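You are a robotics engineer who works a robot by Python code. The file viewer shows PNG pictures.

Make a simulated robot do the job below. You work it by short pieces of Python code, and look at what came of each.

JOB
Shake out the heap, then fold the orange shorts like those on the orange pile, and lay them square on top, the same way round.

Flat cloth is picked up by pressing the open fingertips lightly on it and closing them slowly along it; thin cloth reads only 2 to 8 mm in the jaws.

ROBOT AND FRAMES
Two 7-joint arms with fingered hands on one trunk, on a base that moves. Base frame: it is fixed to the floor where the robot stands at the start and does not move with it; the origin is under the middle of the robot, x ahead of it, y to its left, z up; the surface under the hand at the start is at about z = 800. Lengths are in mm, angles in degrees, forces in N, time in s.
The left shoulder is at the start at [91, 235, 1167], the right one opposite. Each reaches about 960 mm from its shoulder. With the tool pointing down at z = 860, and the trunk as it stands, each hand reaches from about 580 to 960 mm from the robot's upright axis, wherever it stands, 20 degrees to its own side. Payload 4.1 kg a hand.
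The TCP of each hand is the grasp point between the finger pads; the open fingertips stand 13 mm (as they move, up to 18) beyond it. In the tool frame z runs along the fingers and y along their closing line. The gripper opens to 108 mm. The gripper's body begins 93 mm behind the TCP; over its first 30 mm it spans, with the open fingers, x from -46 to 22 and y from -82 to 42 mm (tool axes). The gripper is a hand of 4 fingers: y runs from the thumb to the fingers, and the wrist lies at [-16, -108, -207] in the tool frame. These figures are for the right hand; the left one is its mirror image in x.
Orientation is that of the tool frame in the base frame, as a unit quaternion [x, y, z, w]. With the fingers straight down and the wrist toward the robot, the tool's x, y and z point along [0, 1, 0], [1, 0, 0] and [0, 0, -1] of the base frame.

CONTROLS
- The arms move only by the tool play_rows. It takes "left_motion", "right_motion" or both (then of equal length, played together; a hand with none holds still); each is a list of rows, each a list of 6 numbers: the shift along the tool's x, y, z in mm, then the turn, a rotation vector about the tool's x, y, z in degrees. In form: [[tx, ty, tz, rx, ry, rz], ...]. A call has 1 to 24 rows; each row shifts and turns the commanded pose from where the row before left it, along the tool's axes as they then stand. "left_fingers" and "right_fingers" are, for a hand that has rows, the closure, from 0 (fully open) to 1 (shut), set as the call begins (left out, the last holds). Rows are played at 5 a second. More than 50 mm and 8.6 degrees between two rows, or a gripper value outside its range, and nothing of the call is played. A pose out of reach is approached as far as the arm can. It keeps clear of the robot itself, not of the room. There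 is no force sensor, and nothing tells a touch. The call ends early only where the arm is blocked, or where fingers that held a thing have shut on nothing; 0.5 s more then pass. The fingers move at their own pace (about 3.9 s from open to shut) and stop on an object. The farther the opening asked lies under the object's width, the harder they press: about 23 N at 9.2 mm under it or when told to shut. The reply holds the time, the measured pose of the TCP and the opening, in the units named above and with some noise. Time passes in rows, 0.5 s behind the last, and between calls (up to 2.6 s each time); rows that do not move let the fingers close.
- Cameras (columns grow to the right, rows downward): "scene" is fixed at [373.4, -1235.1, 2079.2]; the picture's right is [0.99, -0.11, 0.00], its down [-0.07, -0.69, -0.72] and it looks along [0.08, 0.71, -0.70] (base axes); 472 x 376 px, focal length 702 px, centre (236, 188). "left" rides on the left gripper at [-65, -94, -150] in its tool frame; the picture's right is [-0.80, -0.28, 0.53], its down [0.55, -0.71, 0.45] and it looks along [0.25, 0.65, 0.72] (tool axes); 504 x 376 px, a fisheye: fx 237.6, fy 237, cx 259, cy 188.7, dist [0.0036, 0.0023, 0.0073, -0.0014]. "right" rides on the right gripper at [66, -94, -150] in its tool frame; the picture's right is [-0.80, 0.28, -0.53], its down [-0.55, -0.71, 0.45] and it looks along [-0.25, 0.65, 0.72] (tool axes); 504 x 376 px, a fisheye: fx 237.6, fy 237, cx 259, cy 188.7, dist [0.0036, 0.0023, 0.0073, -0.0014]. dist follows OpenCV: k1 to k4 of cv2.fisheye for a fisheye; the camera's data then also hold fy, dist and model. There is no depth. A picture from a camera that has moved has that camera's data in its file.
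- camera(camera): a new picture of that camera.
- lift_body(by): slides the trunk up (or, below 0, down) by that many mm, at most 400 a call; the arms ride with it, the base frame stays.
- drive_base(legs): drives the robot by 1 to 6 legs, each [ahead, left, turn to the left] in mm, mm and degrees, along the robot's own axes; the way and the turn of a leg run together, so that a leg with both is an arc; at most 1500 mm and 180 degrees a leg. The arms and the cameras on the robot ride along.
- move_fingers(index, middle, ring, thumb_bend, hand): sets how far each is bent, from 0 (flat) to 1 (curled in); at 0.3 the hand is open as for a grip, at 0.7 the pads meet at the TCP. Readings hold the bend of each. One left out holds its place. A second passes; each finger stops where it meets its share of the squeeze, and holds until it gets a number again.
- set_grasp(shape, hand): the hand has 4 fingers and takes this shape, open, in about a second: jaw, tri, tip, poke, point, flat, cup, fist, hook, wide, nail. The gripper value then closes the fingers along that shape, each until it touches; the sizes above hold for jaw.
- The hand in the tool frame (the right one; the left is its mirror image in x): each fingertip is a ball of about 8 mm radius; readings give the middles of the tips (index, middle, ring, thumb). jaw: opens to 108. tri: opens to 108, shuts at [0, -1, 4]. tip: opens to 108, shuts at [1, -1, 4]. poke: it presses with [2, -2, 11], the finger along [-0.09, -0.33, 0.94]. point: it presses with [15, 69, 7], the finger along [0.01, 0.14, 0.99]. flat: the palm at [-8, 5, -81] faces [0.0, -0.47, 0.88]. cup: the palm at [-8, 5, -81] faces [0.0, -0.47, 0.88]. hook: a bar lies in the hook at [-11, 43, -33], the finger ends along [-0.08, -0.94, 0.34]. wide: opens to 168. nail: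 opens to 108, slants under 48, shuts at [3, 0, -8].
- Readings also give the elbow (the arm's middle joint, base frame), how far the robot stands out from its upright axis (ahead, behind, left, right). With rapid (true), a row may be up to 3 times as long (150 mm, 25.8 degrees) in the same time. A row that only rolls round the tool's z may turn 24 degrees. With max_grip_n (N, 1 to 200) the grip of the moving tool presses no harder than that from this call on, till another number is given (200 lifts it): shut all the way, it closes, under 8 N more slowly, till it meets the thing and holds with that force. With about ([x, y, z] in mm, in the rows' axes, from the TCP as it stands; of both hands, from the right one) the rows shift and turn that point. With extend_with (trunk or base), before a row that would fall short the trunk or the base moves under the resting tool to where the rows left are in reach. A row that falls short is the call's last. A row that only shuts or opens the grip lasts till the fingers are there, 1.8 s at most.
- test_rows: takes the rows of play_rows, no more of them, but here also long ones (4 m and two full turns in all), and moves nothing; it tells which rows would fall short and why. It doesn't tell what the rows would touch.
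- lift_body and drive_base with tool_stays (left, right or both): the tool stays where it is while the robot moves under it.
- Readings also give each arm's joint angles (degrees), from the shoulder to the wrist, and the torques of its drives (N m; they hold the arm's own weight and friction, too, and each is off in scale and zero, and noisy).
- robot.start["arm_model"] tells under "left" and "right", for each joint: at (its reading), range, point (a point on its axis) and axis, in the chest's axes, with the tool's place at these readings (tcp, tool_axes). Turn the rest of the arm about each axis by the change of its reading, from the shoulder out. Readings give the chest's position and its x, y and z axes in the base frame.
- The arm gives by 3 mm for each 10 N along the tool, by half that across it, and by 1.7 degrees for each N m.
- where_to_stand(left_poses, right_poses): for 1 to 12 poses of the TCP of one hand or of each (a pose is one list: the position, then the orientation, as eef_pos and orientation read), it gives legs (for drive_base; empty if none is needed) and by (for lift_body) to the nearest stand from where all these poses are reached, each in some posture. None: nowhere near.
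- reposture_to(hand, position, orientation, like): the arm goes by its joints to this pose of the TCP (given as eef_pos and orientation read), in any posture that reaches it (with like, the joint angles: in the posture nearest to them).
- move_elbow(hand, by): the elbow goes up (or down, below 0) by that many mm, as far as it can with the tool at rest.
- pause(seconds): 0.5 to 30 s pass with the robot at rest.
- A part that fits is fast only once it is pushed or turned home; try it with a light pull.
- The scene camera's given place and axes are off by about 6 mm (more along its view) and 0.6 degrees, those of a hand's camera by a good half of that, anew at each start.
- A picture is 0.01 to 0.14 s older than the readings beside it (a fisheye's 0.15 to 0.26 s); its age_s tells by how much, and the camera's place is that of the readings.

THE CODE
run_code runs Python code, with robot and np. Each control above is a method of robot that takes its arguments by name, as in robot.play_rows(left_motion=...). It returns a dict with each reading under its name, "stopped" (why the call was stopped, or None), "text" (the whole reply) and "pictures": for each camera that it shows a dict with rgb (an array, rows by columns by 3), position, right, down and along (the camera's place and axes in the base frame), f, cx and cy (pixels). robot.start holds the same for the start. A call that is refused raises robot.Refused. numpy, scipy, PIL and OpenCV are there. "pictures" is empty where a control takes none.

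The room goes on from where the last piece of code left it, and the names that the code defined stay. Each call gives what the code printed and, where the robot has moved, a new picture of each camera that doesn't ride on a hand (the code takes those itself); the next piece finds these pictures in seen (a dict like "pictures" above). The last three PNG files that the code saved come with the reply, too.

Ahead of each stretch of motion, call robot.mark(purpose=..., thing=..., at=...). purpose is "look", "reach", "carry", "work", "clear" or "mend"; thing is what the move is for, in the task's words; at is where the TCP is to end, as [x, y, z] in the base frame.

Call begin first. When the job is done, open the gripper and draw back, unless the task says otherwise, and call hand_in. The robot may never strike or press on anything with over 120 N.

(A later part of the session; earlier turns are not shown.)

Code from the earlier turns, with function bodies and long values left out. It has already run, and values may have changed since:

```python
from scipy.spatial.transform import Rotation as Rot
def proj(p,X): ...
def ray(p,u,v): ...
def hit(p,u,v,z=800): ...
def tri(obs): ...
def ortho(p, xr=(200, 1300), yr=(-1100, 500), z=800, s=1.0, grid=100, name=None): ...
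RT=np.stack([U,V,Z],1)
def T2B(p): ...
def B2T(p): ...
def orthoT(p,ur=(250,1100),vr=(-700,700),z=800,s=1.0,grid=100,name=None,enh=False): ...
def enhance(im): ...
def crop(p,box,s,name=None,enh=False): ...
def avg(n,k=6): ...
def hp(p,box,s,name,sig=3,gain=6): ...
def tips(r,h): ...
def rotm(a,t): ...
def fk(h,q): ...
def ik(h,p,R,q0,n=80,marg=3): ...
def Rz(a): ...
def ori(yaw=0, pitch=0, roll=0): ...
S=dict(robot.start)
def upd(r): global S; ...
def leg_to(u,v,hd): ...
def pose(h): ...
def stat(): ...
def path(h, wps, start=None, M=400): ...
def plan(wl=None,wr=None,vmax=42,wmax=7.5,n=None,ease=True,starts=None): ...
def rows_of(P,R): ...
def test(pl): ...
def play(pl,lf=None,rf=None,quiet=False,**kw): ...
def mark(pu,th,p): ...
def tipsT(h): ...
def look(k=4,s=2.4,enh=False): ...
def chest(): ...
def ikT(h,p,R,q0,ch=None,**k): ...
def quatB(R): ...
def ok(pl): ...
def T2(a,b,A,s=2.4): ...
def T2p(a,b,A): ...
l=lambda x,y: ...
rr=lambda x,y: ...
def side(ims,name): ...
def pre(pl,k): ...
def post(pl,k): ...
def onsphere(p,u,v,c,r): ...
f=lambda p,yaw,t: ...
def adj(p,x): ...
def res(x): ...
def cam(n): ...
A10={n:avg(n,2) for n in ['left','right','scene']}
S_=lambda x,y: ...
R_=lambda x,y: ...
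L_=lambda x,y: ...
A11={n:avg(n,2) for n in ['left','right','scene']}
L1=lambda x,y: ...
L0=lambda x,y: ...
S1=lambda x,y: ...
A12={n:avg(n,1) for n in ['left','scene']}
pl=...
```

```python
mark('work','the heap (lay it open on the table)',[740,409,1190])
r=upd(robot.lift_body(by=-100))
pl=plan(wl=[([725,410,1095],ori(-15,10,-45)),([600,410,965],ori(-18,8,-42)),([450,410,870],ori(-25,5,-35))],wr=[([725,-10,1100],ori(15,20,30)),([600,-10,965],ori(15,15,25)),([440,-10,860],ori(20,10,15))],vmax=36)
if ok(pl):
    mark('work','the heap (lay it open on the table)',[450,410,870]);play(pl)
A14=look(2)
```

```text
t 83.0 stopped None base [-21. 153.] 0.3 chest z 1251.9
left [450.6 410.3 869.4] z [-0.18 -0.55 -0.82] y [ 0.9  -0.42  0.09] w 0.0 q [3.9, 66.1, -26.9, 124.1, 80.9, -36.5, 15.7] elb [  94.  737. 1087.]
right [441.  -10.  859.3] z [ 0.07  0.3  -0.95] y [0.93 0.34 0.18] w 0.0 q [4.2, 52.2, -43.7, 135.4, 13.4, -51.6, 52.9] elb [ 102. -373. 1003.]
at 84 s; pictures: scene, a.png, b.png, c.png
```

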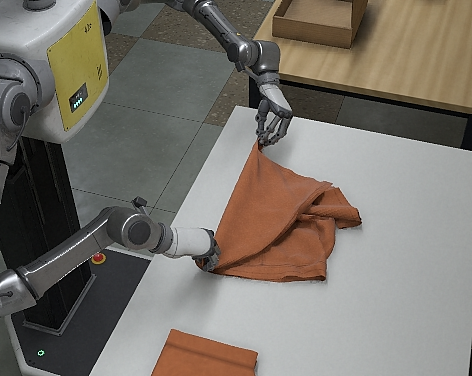

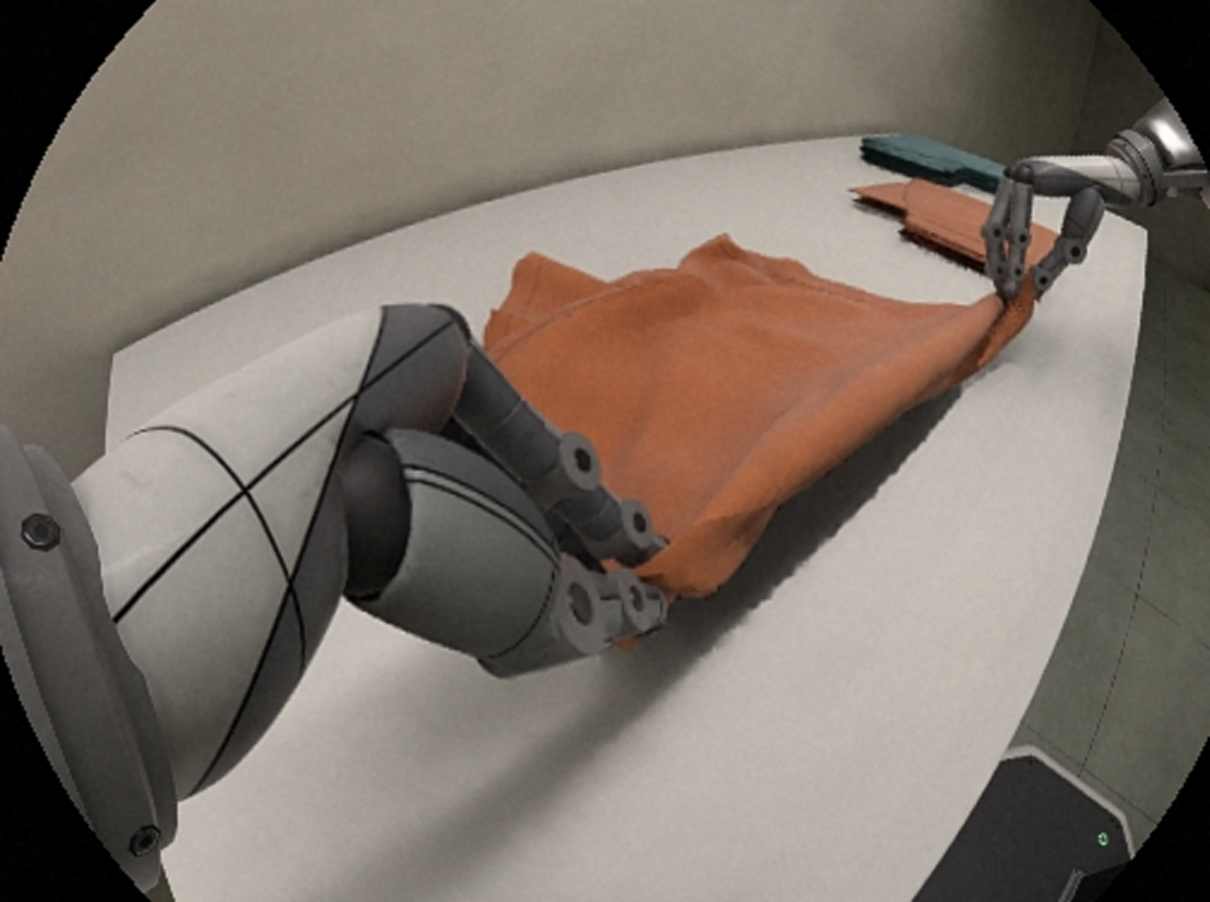

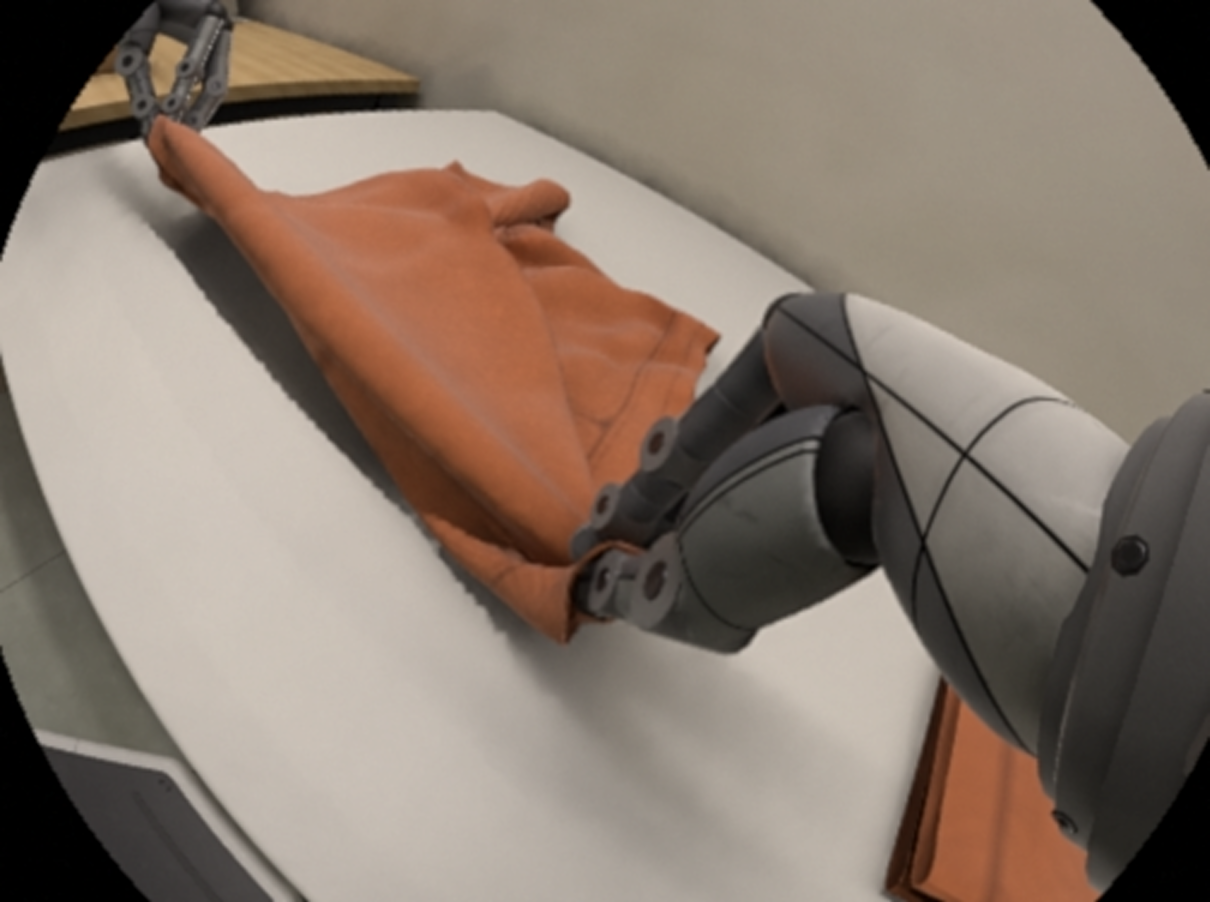

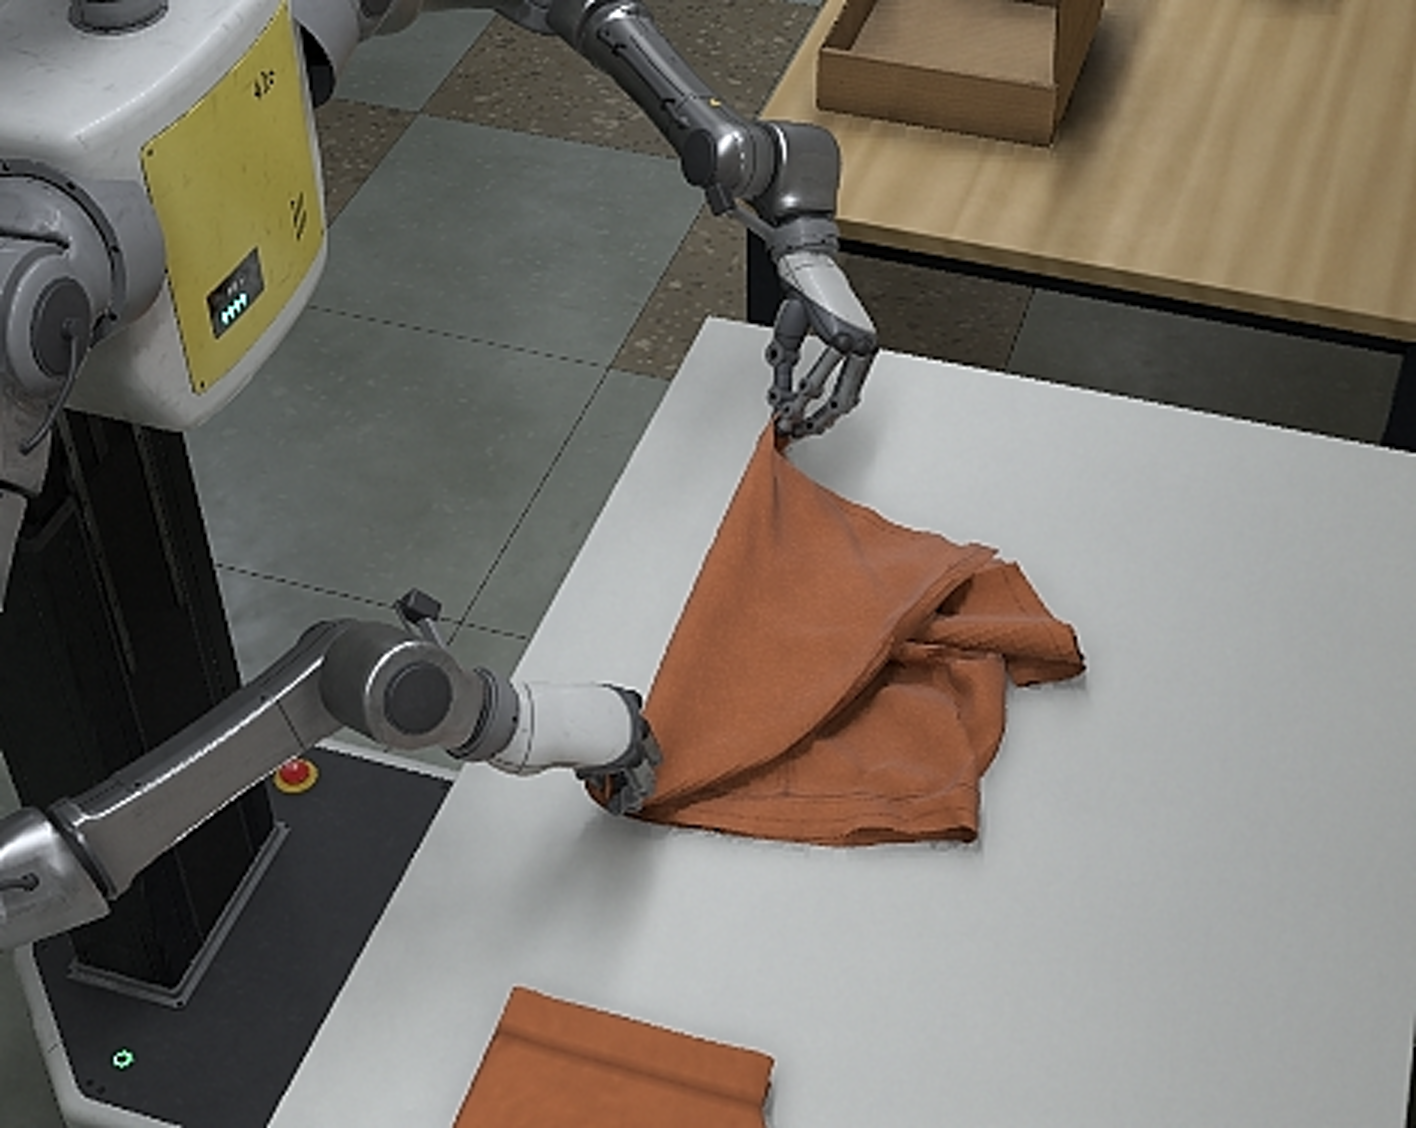

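```python
a=orthoT(A14['scene'],ur=(380,860),vr=(-100,450),z=808,s=2,grid=50,enh=True,name='a.png')
print(tri([(A14['scene'],976/3-.5,835/3-.5),(A14['right'],719/2.4-.5,337/2.4-.5),(A14['left'],725/2.4-.5,235/2.4-.5)]))
print(B2T(tri([(A14['scene'],976/3-.5,835/3-.5),(A14['right'],719/2.4-.5,337/2.4-.5),(A14['left'],725/2.4-.5,235/2.4-.5)])[0]))
crop(A14['left'],(340,55,470,125),10,'b.png')
crop(A14['right'],(160,190,320,290),8,'c.png',True)
```

```text
(array([ 664.82330158, -246.14273583,  822.90465393]), [4.475939676829031, 4.598882335946142, 2.203267248837149])
[707.03718569  51.71737401 822.90465393]
at 84 s; pictures: a.png, b.png, c.png
```

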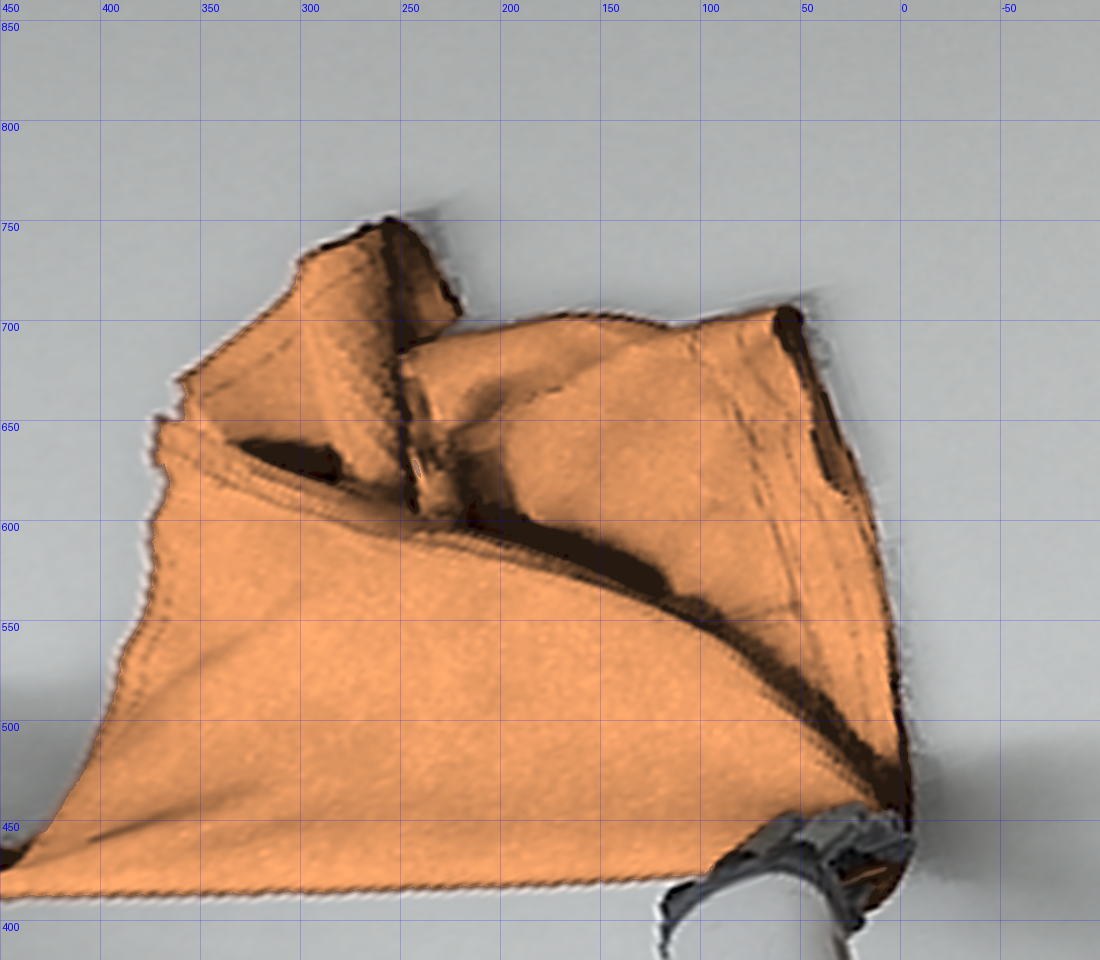

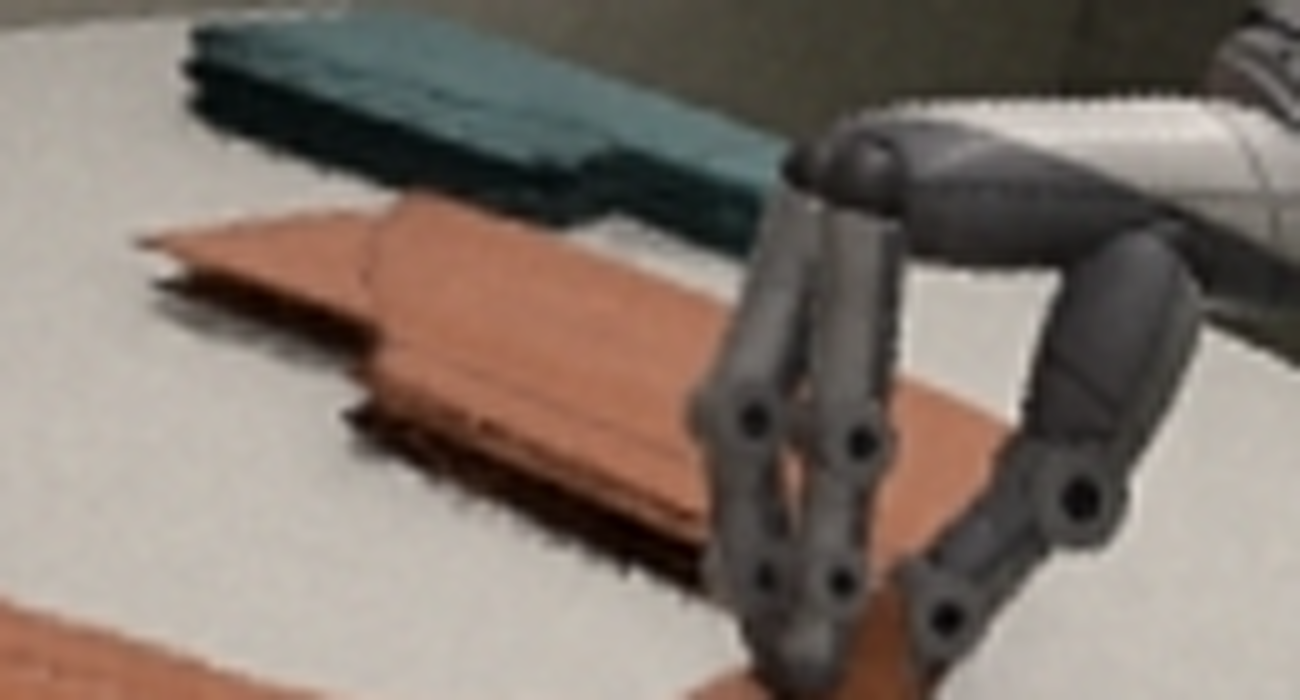

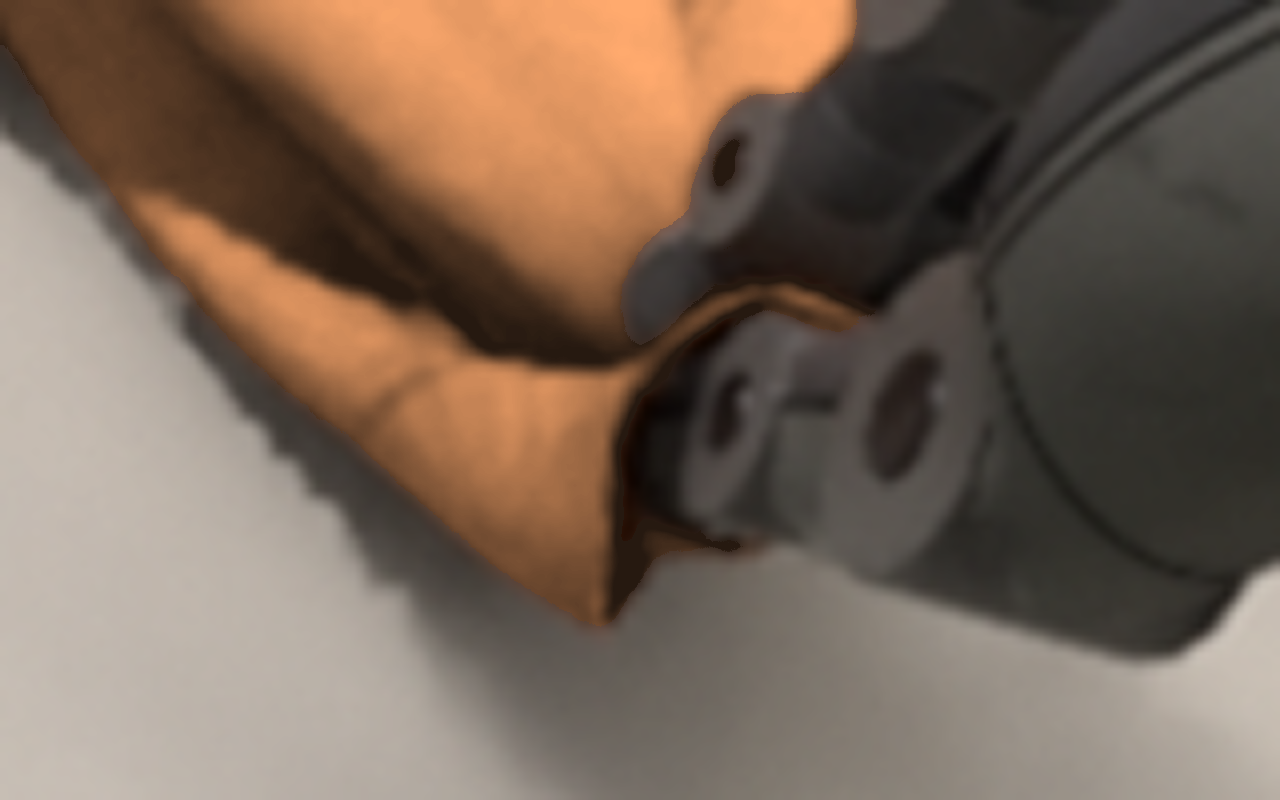

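```python
pR,RR=pose('right')
pl=plan(wl=[([445,440,930],ori(-20,5,-25)),([580,260,975],ori(-5,0,-8)),([680,70,885],ori(12,0,0))],wr=[(pR,ori(20,8,22)),(pR,ori(20,5,35)),(pR+[-3,0,8],ori(20,5,45))],vmax=40)
pl=pre(pl,3)
if ok(pl):
    mark('reach','second waistband corner of the orange shorts',[680,70,885]);play(pl,lf=0.42)
A15=look(2)
a=orthoT(A15['left'],ur=(600,760),vr=(-20,160),z=812,s=4,grid=20,enh=True);b=orthoT(A15['right'],ur=(600,760),vr=(-20,160),z=812,s=4,grid=20,enh=True)
side([a,b],'b.png')
```

```text
t 89.8 stopped None base [-21. 153.] 0.3 chest z 1252.3
left [680.4  70.6 884.5] z [-0. -0. -1.] y [ 0.98  0.21 -0.  ] w 62.1 q [57.9, 6.4, -62.5, 75.3, 17.3, -88.4, 83.0] elb [ 390.  352. 1057.]
right [438.4 -10.3 866. ] z [-0.19  0.69 -0.7 ] y [0.94 0.34 0.08] w 0.0 q [10.5, 65.1, -46.6, 127.7, 57.3, -21.4, 45.3] elb [ 129. -419. 1079.]
at 90 s; pictures: scene, a.png, c.png, b.png
```

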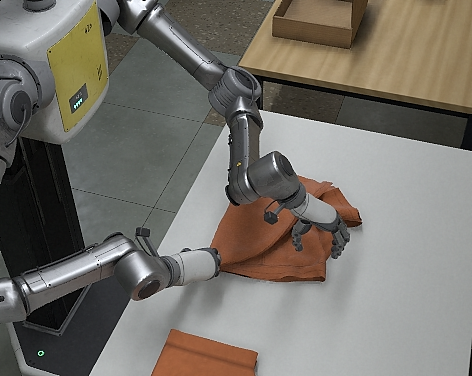

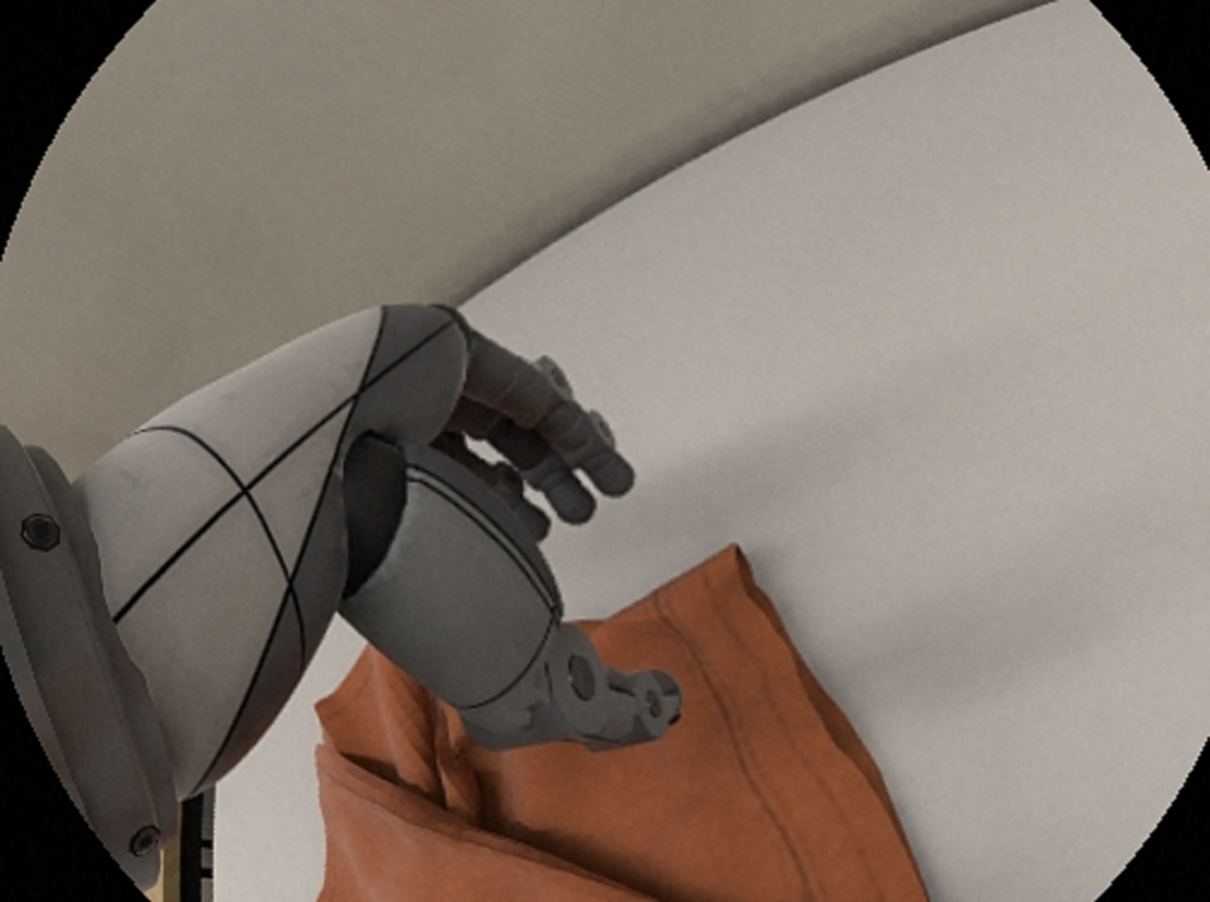

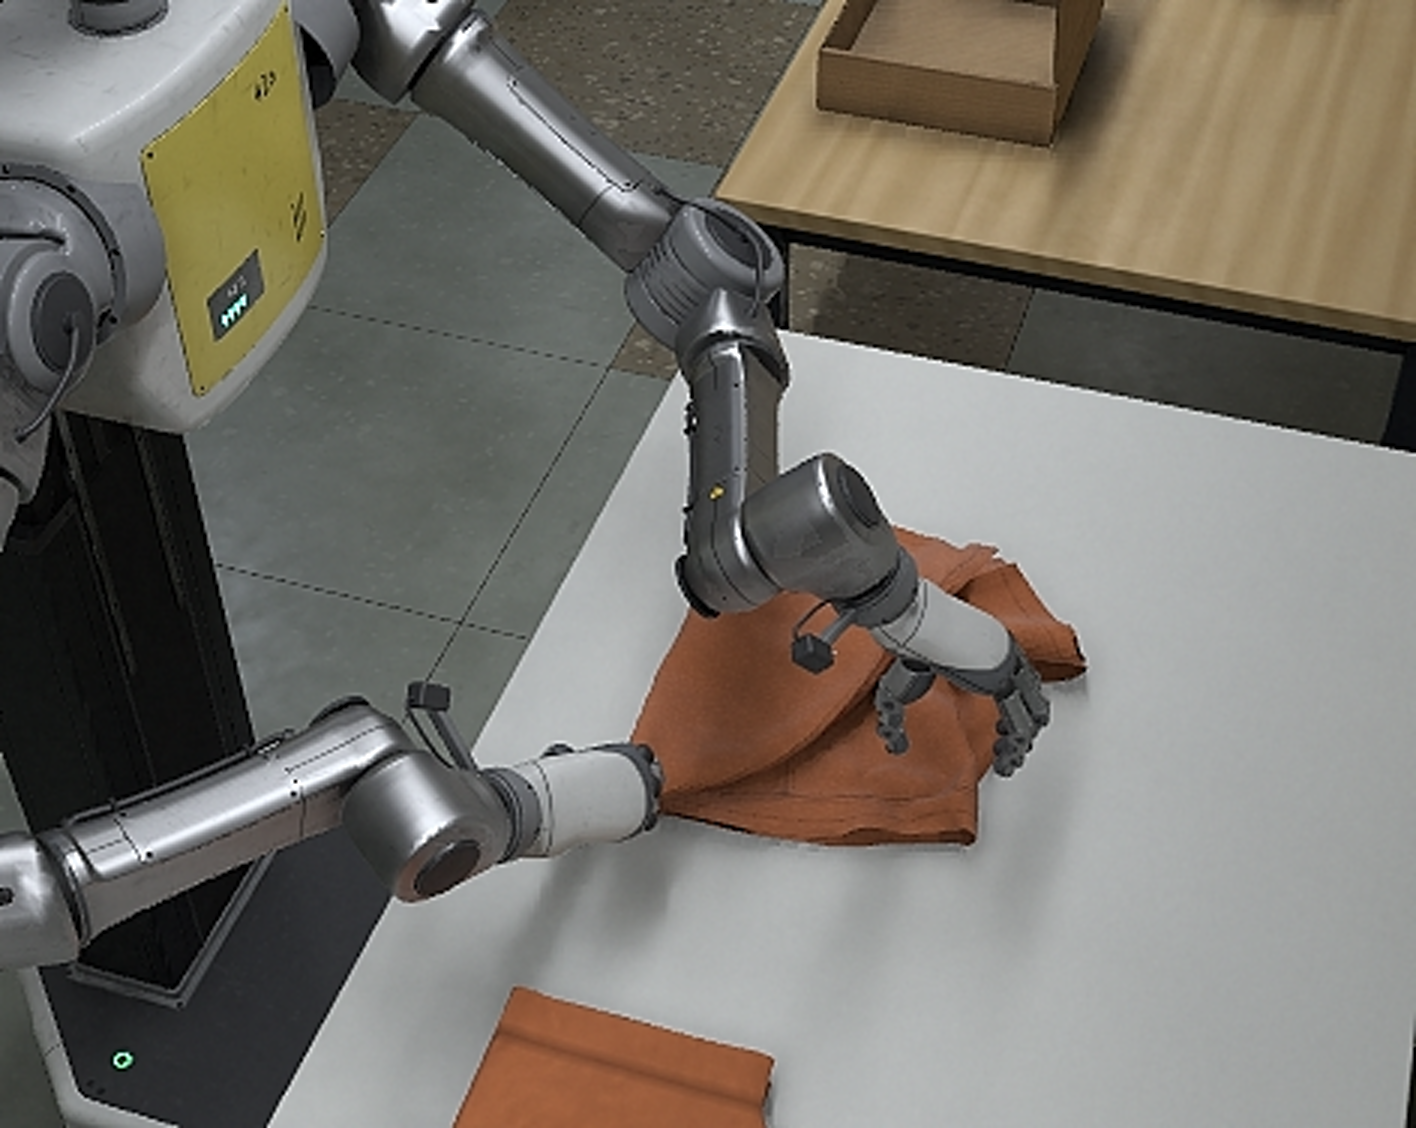

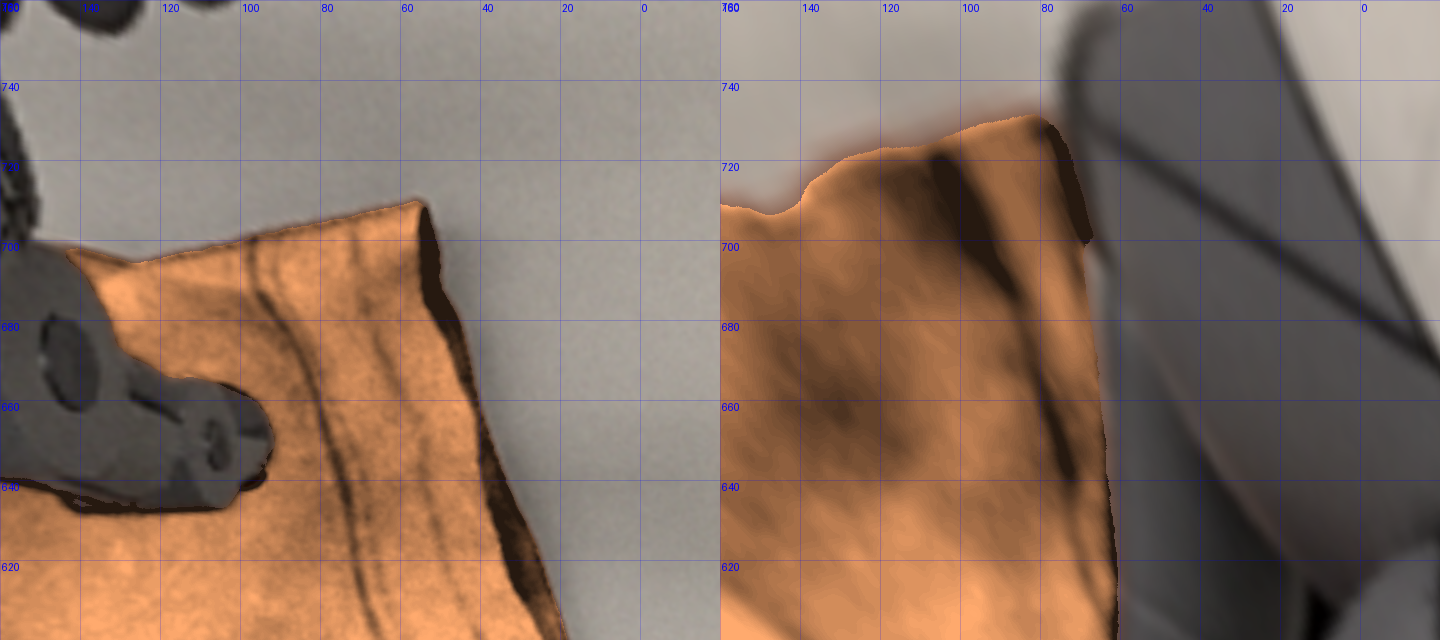

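```python
def ext(pl,h,pts):
    P,R=pl[h];pl=dict(pl);pl[h]=(np.vstack([P]+[np.array(p,float) for p in pts]),Rot.concatenate([R]+[R[-1]]*len(pts)));return pl
pl=ext(plan(wl=[([683,69,830],ori(15))],vmax=28),'left',[[683,69,820],[683,69,813.3]])
if ok(pl):
    mark('reach','second waistband corner of the orange shorts',[683,69,813]);play(pl)
    crop(cam('left'),(150,100,450,376),3,'b.png',True)
    pR,RR=pose('right');pr=plan(wr=[(pR+[25,5,0],RR)],n=6)
    r=upd(robot.play_rows(left_motion=[[0]*6]*8,right_motion=rows_of(*pr['right'])+[[0]*6]*2,left_fingers=1));stat()
crop(cam('left'),(150,100,450,376),3,'a.png',True)
crop(cam('scene'),(250,180,400,310),6,'c.png',True)
```

```text
t 91.3 stopped None base [-21. 153.] 0.3 chest z 1252.4
left [683.4  68.9 813.8] z [-0. -0. -1.] y [ 0.97  0.25 -0.  ] w 62.4 q [54.7, 2.5, -65.5, 64.4, 13.5, -80.5, 86.3] elb [ 370.  333. 1034.]
right [438.2 -10.2 866.2] z [-0.19  0.69 -0.7 ] y [0.94 0.34 0.08] w 0.0 q [10.5, 65.1, -46.6, 127.7, 57.3, -21.3, 45.2] elb [ 129. -419. 1079.]
t 93.4 stopped None base [-21. 153.] 0.3 chest z 1252.3
left [683.1  68.8 814.8] z [-0. -0. -1.] y [ 0.97  0.25 -0.  ] w 9.7 q [54.7, 2.6, -65.4, 64.5, 13.6, -80.6, 86.3] elb [ 371.  333. 1035.]
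right [463.1  -5.2 866.1] z [-0.19  0.69 -0.7 ] y [0.94 0.34 0.08] w 0.0 q [14.9, 63.7, -48.1, 124.6, 60.3, -21.9, 44.1] elb [ 152. -413. 1077.]
at 95 s; pictures: scene, b.png, a.png, c.png
```

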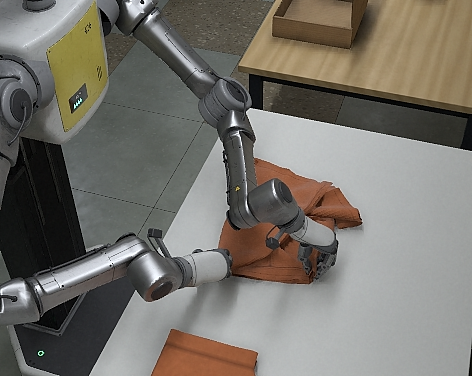

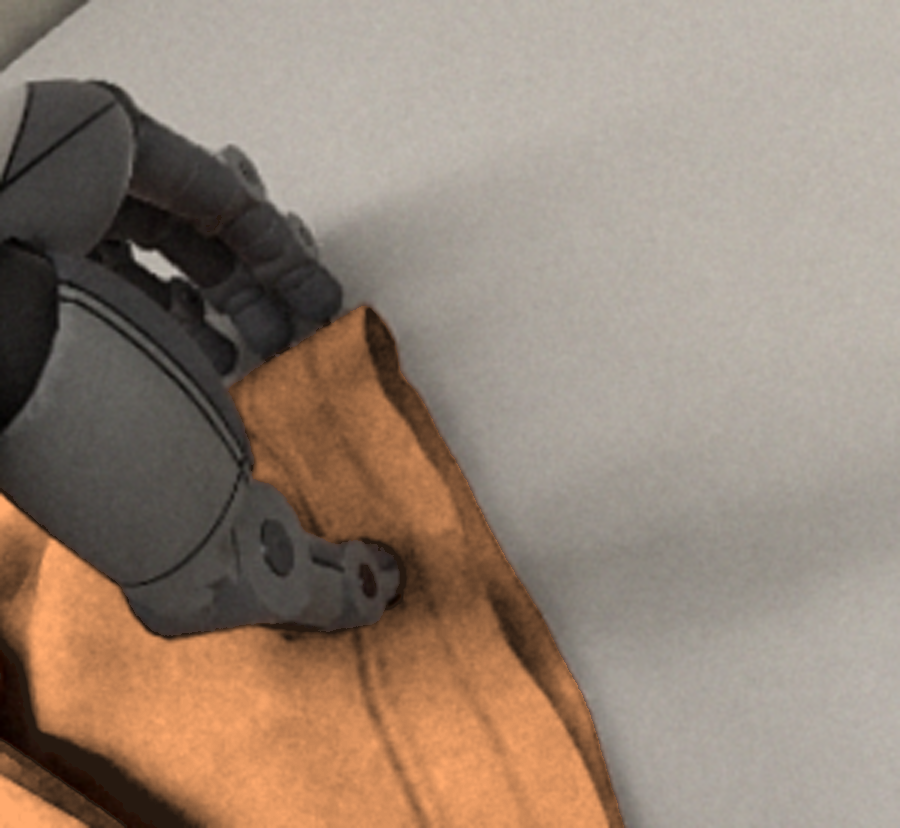

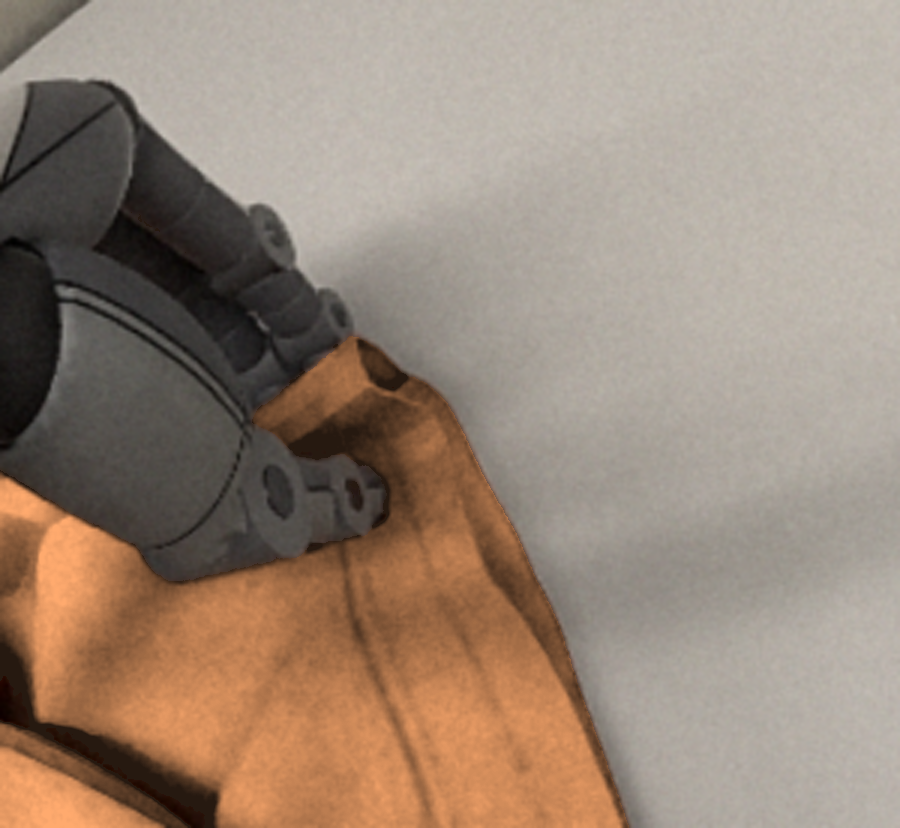

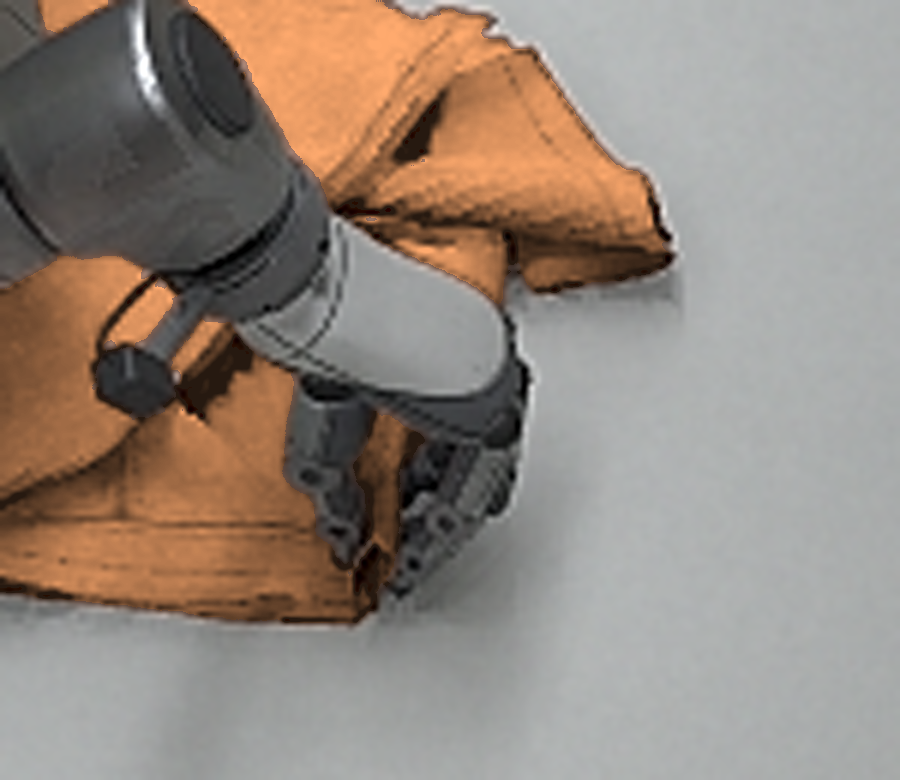

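```python
crop(cam('left'),(150,100,450,376),3,'a.png',True)
def chest_at(u,v,hd,z):
    C=RT@Rz(hd);return T2B([u,v,0])+C@[7,2,0]+[0,0,z],C
def segd(a,b,c,d):
    t=np.linspace(0,1,7)[:,None];A=a+t*(b-a);B=c+t*(d-c);return np.linalg.norm(A[:,None]-B[None],axis=2).min()
def caps(h,p,R,pts):
    sx=-1 if h=='left' else 1;p=np.array(p,float)
    return [(pts[1],pts[3],60),(pts[3],pts[5],50),(pts[5],p+R@[-10*sx,-20,-90],45),(p+R@[-10*sx,0,-70],p+R@[-8*sx,0,-15],35),(p+R@[66*sx,-94,-150],p+R@[20*sx,-80,-160],22)]
QL=np.array([45,40,-45,100,45,-65,55.])
def evalpath(st,PL,PR,verbose=False,q0=None):
    ch=chest_at(*st);q={'left':QL,'right':QL} if q0 is None else dict(q0);worst=0;clear=1e9
    for a,b in zip(PL,PR):
        cs={}
        for h,w in(('left',a),('right',b)):
            if w is None:continue
            q[h],e,pts=ikT(h,w[0],w[1],q[h],ch,n=45);worst=max(worst,e);cs[h]=caps(h,w[0],w[1],pts)
            for A_,B_,r in cs[h][1:]:
                for t in(0,.5,1):
                    X=ch[1].T@(T2B(A_+t*(B_-A_))-ch[0]);d=np.maximum(np.abs(X-[20,0,-40])-[160,150,190],0);clear=min(clear,np.linalg.norm(d)-r)
            if verbose:print(h,np.round(w[0]),q[h].round(),round(e,1))
        if len(cs)==2:clear=min(clear,min(segd(x[0],x[1],y[0],y[1])-x[2]-y[2] for x in cs['left'] for y in cs['right']))
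    return round(worst,1),round(clear)
import itertools,time
t0=time.time()
def foldpts(u,v0,v1,hgt):return [np.array([u,v0,814]),np.array([u,(v0+v1)/2,814+hgt]),np.array([u,v1,830])]
for name,far,near in(('M2',foldpts(835,40,360,120),foldpts(420,-70,470,200)),('M1',foldpts(805,470,-70,200),foldpts(390,360,40,120))):
    out=[]
    for asg,bu,bv,hd,z in itertools.product(('Lfar','Rfar'),(20,80),(-60,0,60),(0,20),(1200,1280)):
        s=1 if asg=='Lfar' else -1
        st=(bu,200+s*(bv+hd*9),-s*hd,z)
        F=[(p,ori(-s*65,15,0)) for p in far];N=[(p,ori(s*60,0,0)) for p in near]
        r=evalpath(st,*( (F,N) if s==1 else (N,F)));out.append((r[0]+max(0,10-r[1]),asg,st,r))
    out.sort(key=lambda x:x[0]);print(name,*out[:4],sep='\n')
print(time.time()-t0)
```

```text
M2
(np.float64(4.6), 'Lfar', (20, 140, 0, 1200), (np.float64(3.6), 9))
(np.float64(6.5), 'Rfar', (20, 80, 20, 1200), (np.float64(6.5), 53))
(np.float64(9.6), 'Rfar', (20, 80, 20, 1280), (np.float64(9.6), 89))
(np.float64(9.9), 'Lfar', (20, 320, -20, 1200), (np.float64(9.9), 50))
M1
(np.float64(1.1), 'Lfar', (80, 320, -20, 1280), (np.float64(1.1), 42))
(np.float64(1.9), 'Rfar', (80, 80, 20, 1280), (np.float64(1.9), 39))
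(np.float64(12.1), 'Lfar', (80, 380, -20, 1200), (np.float64(10.1), 8))
(np.float64(25.9), 'Rfar', (20, 80, 20, 1200), (np.float64(25.9), 44))
4.890162944793701
at 95 s; pictures: a.png
```

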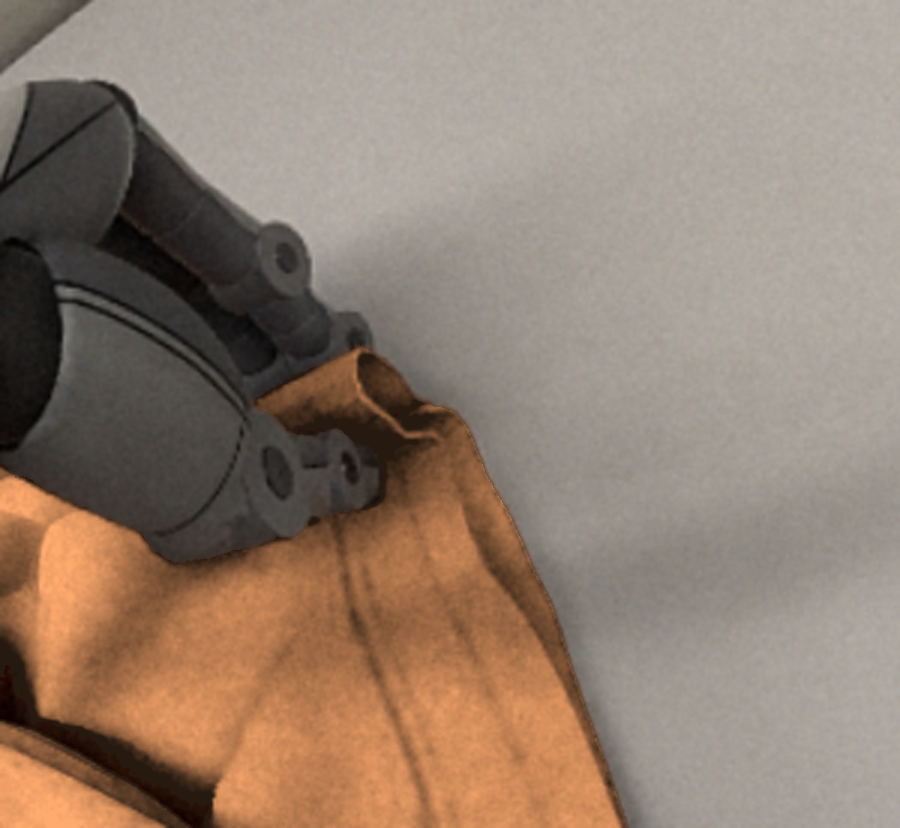

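```python
upd(robot.camera(camera='scene'));print(S['left_gripper_width'],S['left_fingertips'],S['left_bend'])
out=[]
for bu,bv,hd,z,yl in itertools.product((0,60),(-450,-550,-650,-750),(20,35,50),(1200,1280),(70,90)):
    N=[(np.array([465,v,zz]),ori(yl,10,0)) for v,zz in((-190,1110),(-330,980),(-450,850))];F=[(np.array([680,v,zz]),ori(80,10,0)) for v,zz in((-190,1110),(-330,980),(-450,850))]
    r=evalpath((bu,bv,hd,z),N,F);out.append((r[0]+max(0,30-r[1]),(bu,bv,hd,z),yl,r))
out.sort(key=lambda x:x[0]);print(*[o for o in out if o[0]<3][:30],sep='\n')
for vc in(200,):
    PL=[(np.array([u,vc+150,z]),ori(-10,p,-45)) for u,z,p in((650,1330,10),(890,1290,25),(640,1040,15),(385,850,0))];PR=[(np.array([u,vc-150,z]),ori(10,p,45)) for u,z,p in((650,1330,10),(890,1290,25),(640,1040,15),(385,850,0))]
    print(evalpath((-21,153,0,1252),PL,PR,True))
```

```text
9.7 [[-9.3, 11.6, 5.0], [10.0, 6.6, 5.1], [27.5, 5.7, 0.2], [0.5, -21.1, 3.8]] [0.67, 0.7, 0.7, 0.64]
(np.float64(0.2), (0, -750, 50, 1200), 70, (np.float64(0.2), 68))
(np.float64(0.2), (0, -750, 50, 1280), 70, (np.float64(0.2), 68))
(np.float64(0.3), (0, -650, 50, 1200), 70, (np.float64(0.3), 68))
(np.float64(0.3), (0, -650, 50, 1280), 70, (np.float64(0.3), 68))
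(np.float64(0.3), (0, -750, 35, 1280), 70, (np.float64(0.3), 68))
(np.float64(0.3), (60, -750, 50, 1280), 70, (np.float64(0.3), 68))
(np.float64(0.4), (0, -750, 35, 1200), 70, (np.float64(0.4), 68))
(np.float64(0.4), (60, -750, 50, 1200), 70, (np.float64(0.4), 68))
(np.float64(0.5), (0, -650, 35, 1280), 70, (np.float64(0.5), 68))
(np.float64(0.5), (60, -650, 50, 1280), 70, (np.float64(0.5), 61))
(np.float64(0.6), (0, -650, 35, 1200), 70, (np.float64(0.6), 68))
(np.float64(0.6), (60, -650, 50, 1200), 70, (np.float64(0.6), 60))
(np.float64(0.6), (60, -750, 35, 1280), 70, (np.float64(0.6), 68))
(np.float64(0.7), (0, -550, 35, 1280), 70, (np.float64(0.7), 68))
(np.float64(0.8), (0, -550, 35, 1200), 70, (np.float64(0.8), 68))
(np.float64(0.8), (60, -750, 35, 1200), 70, (np.float64(0.8), 68))
(np.float64(1.0), (60, -650, 35, 1280), 70, (np.float64(1.0), 68))
(np.float64(1.1), (0, -650, 20, 1280), 70, (np.float64(1.1), 68))
left [ 650  350 1330] [ 60.  63. -19. 108.  90. -65.  56.] 0.0
right [ 650   50 1330] [ 65.  55. -26. 112.  79. -65.  67.] 0.0
left [ 890  350 1290] [ 78.  36. -17.  45.  88. -58.   3.] 0.0
right [ 890   50 1290] [ 78.  32. -25.  53.  84. -50.  15.] 0.0
left [ 640  350 1040] [ 26.  49. -19. 114.  70. -46.  39.] 0.0
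right [ 640   50 1040] [ 31.  44. -30. 116.  53. -44.  54.] 0.0
left [385 350 850] [ -7.  62. -36. 133.  43. -26.  56.] 0.0
right [385  50 850] [  8.  60. -60. 131.   6. -27.  93.] 0.0
(np.float64(0.0), 119)
at 95 s; pictures: none, as the robot has not moved
```

```python
pl=plan(wl=[([686,80,870],ori(14,0,-2)),([700,230,1100],ori(2,5,-25)),([670,340,1340],ori(-10,10,-45))],wr=[([470,-5,900],ori(20,5,45)),([570,5,1110],ori(15,8,47)),([670,60,1340],ori(10,10,50))],vmax=38)
print(np.linalg.norm(pl['left'][0]-pl['right'][0],axis=1).round())
if ok(pl):
    mark('work','the heap (lift it by the waistband to shake it out)',[670,340,1340]);play(pl)
A16=look(1)
```

```text
[238. 236. 234. 233. 232. 234. 237. 243. 250. 258. 264. 268. 271. 274.
 276. 277. 279. 280.]
t 98.5 stopped None base [-21. 153.] 0.3 chest z 1250.9
left [ 666.7  339.  1338.8] z [ 0.   -0.72 -0.7 ] y [ 0.97 -0.17  0.18] w 0.0 q [60.2, 48.9, -7.2, 104.7, 80.2, -79.7, 54.3] elb [ 367.  621. 1191.]
right [ 670.7   63.2 1341. ] z [-0.03  0.78 -0.63] y [0.97 0.17 0.17] w 0.0 q [71.1, 60.4, -35.7, 108.0, 85.0, -52.4, 68.4] elb [ 358. -338. 1272.]
at 100 s; pictures: scene, a.png, b.png, c.png
```

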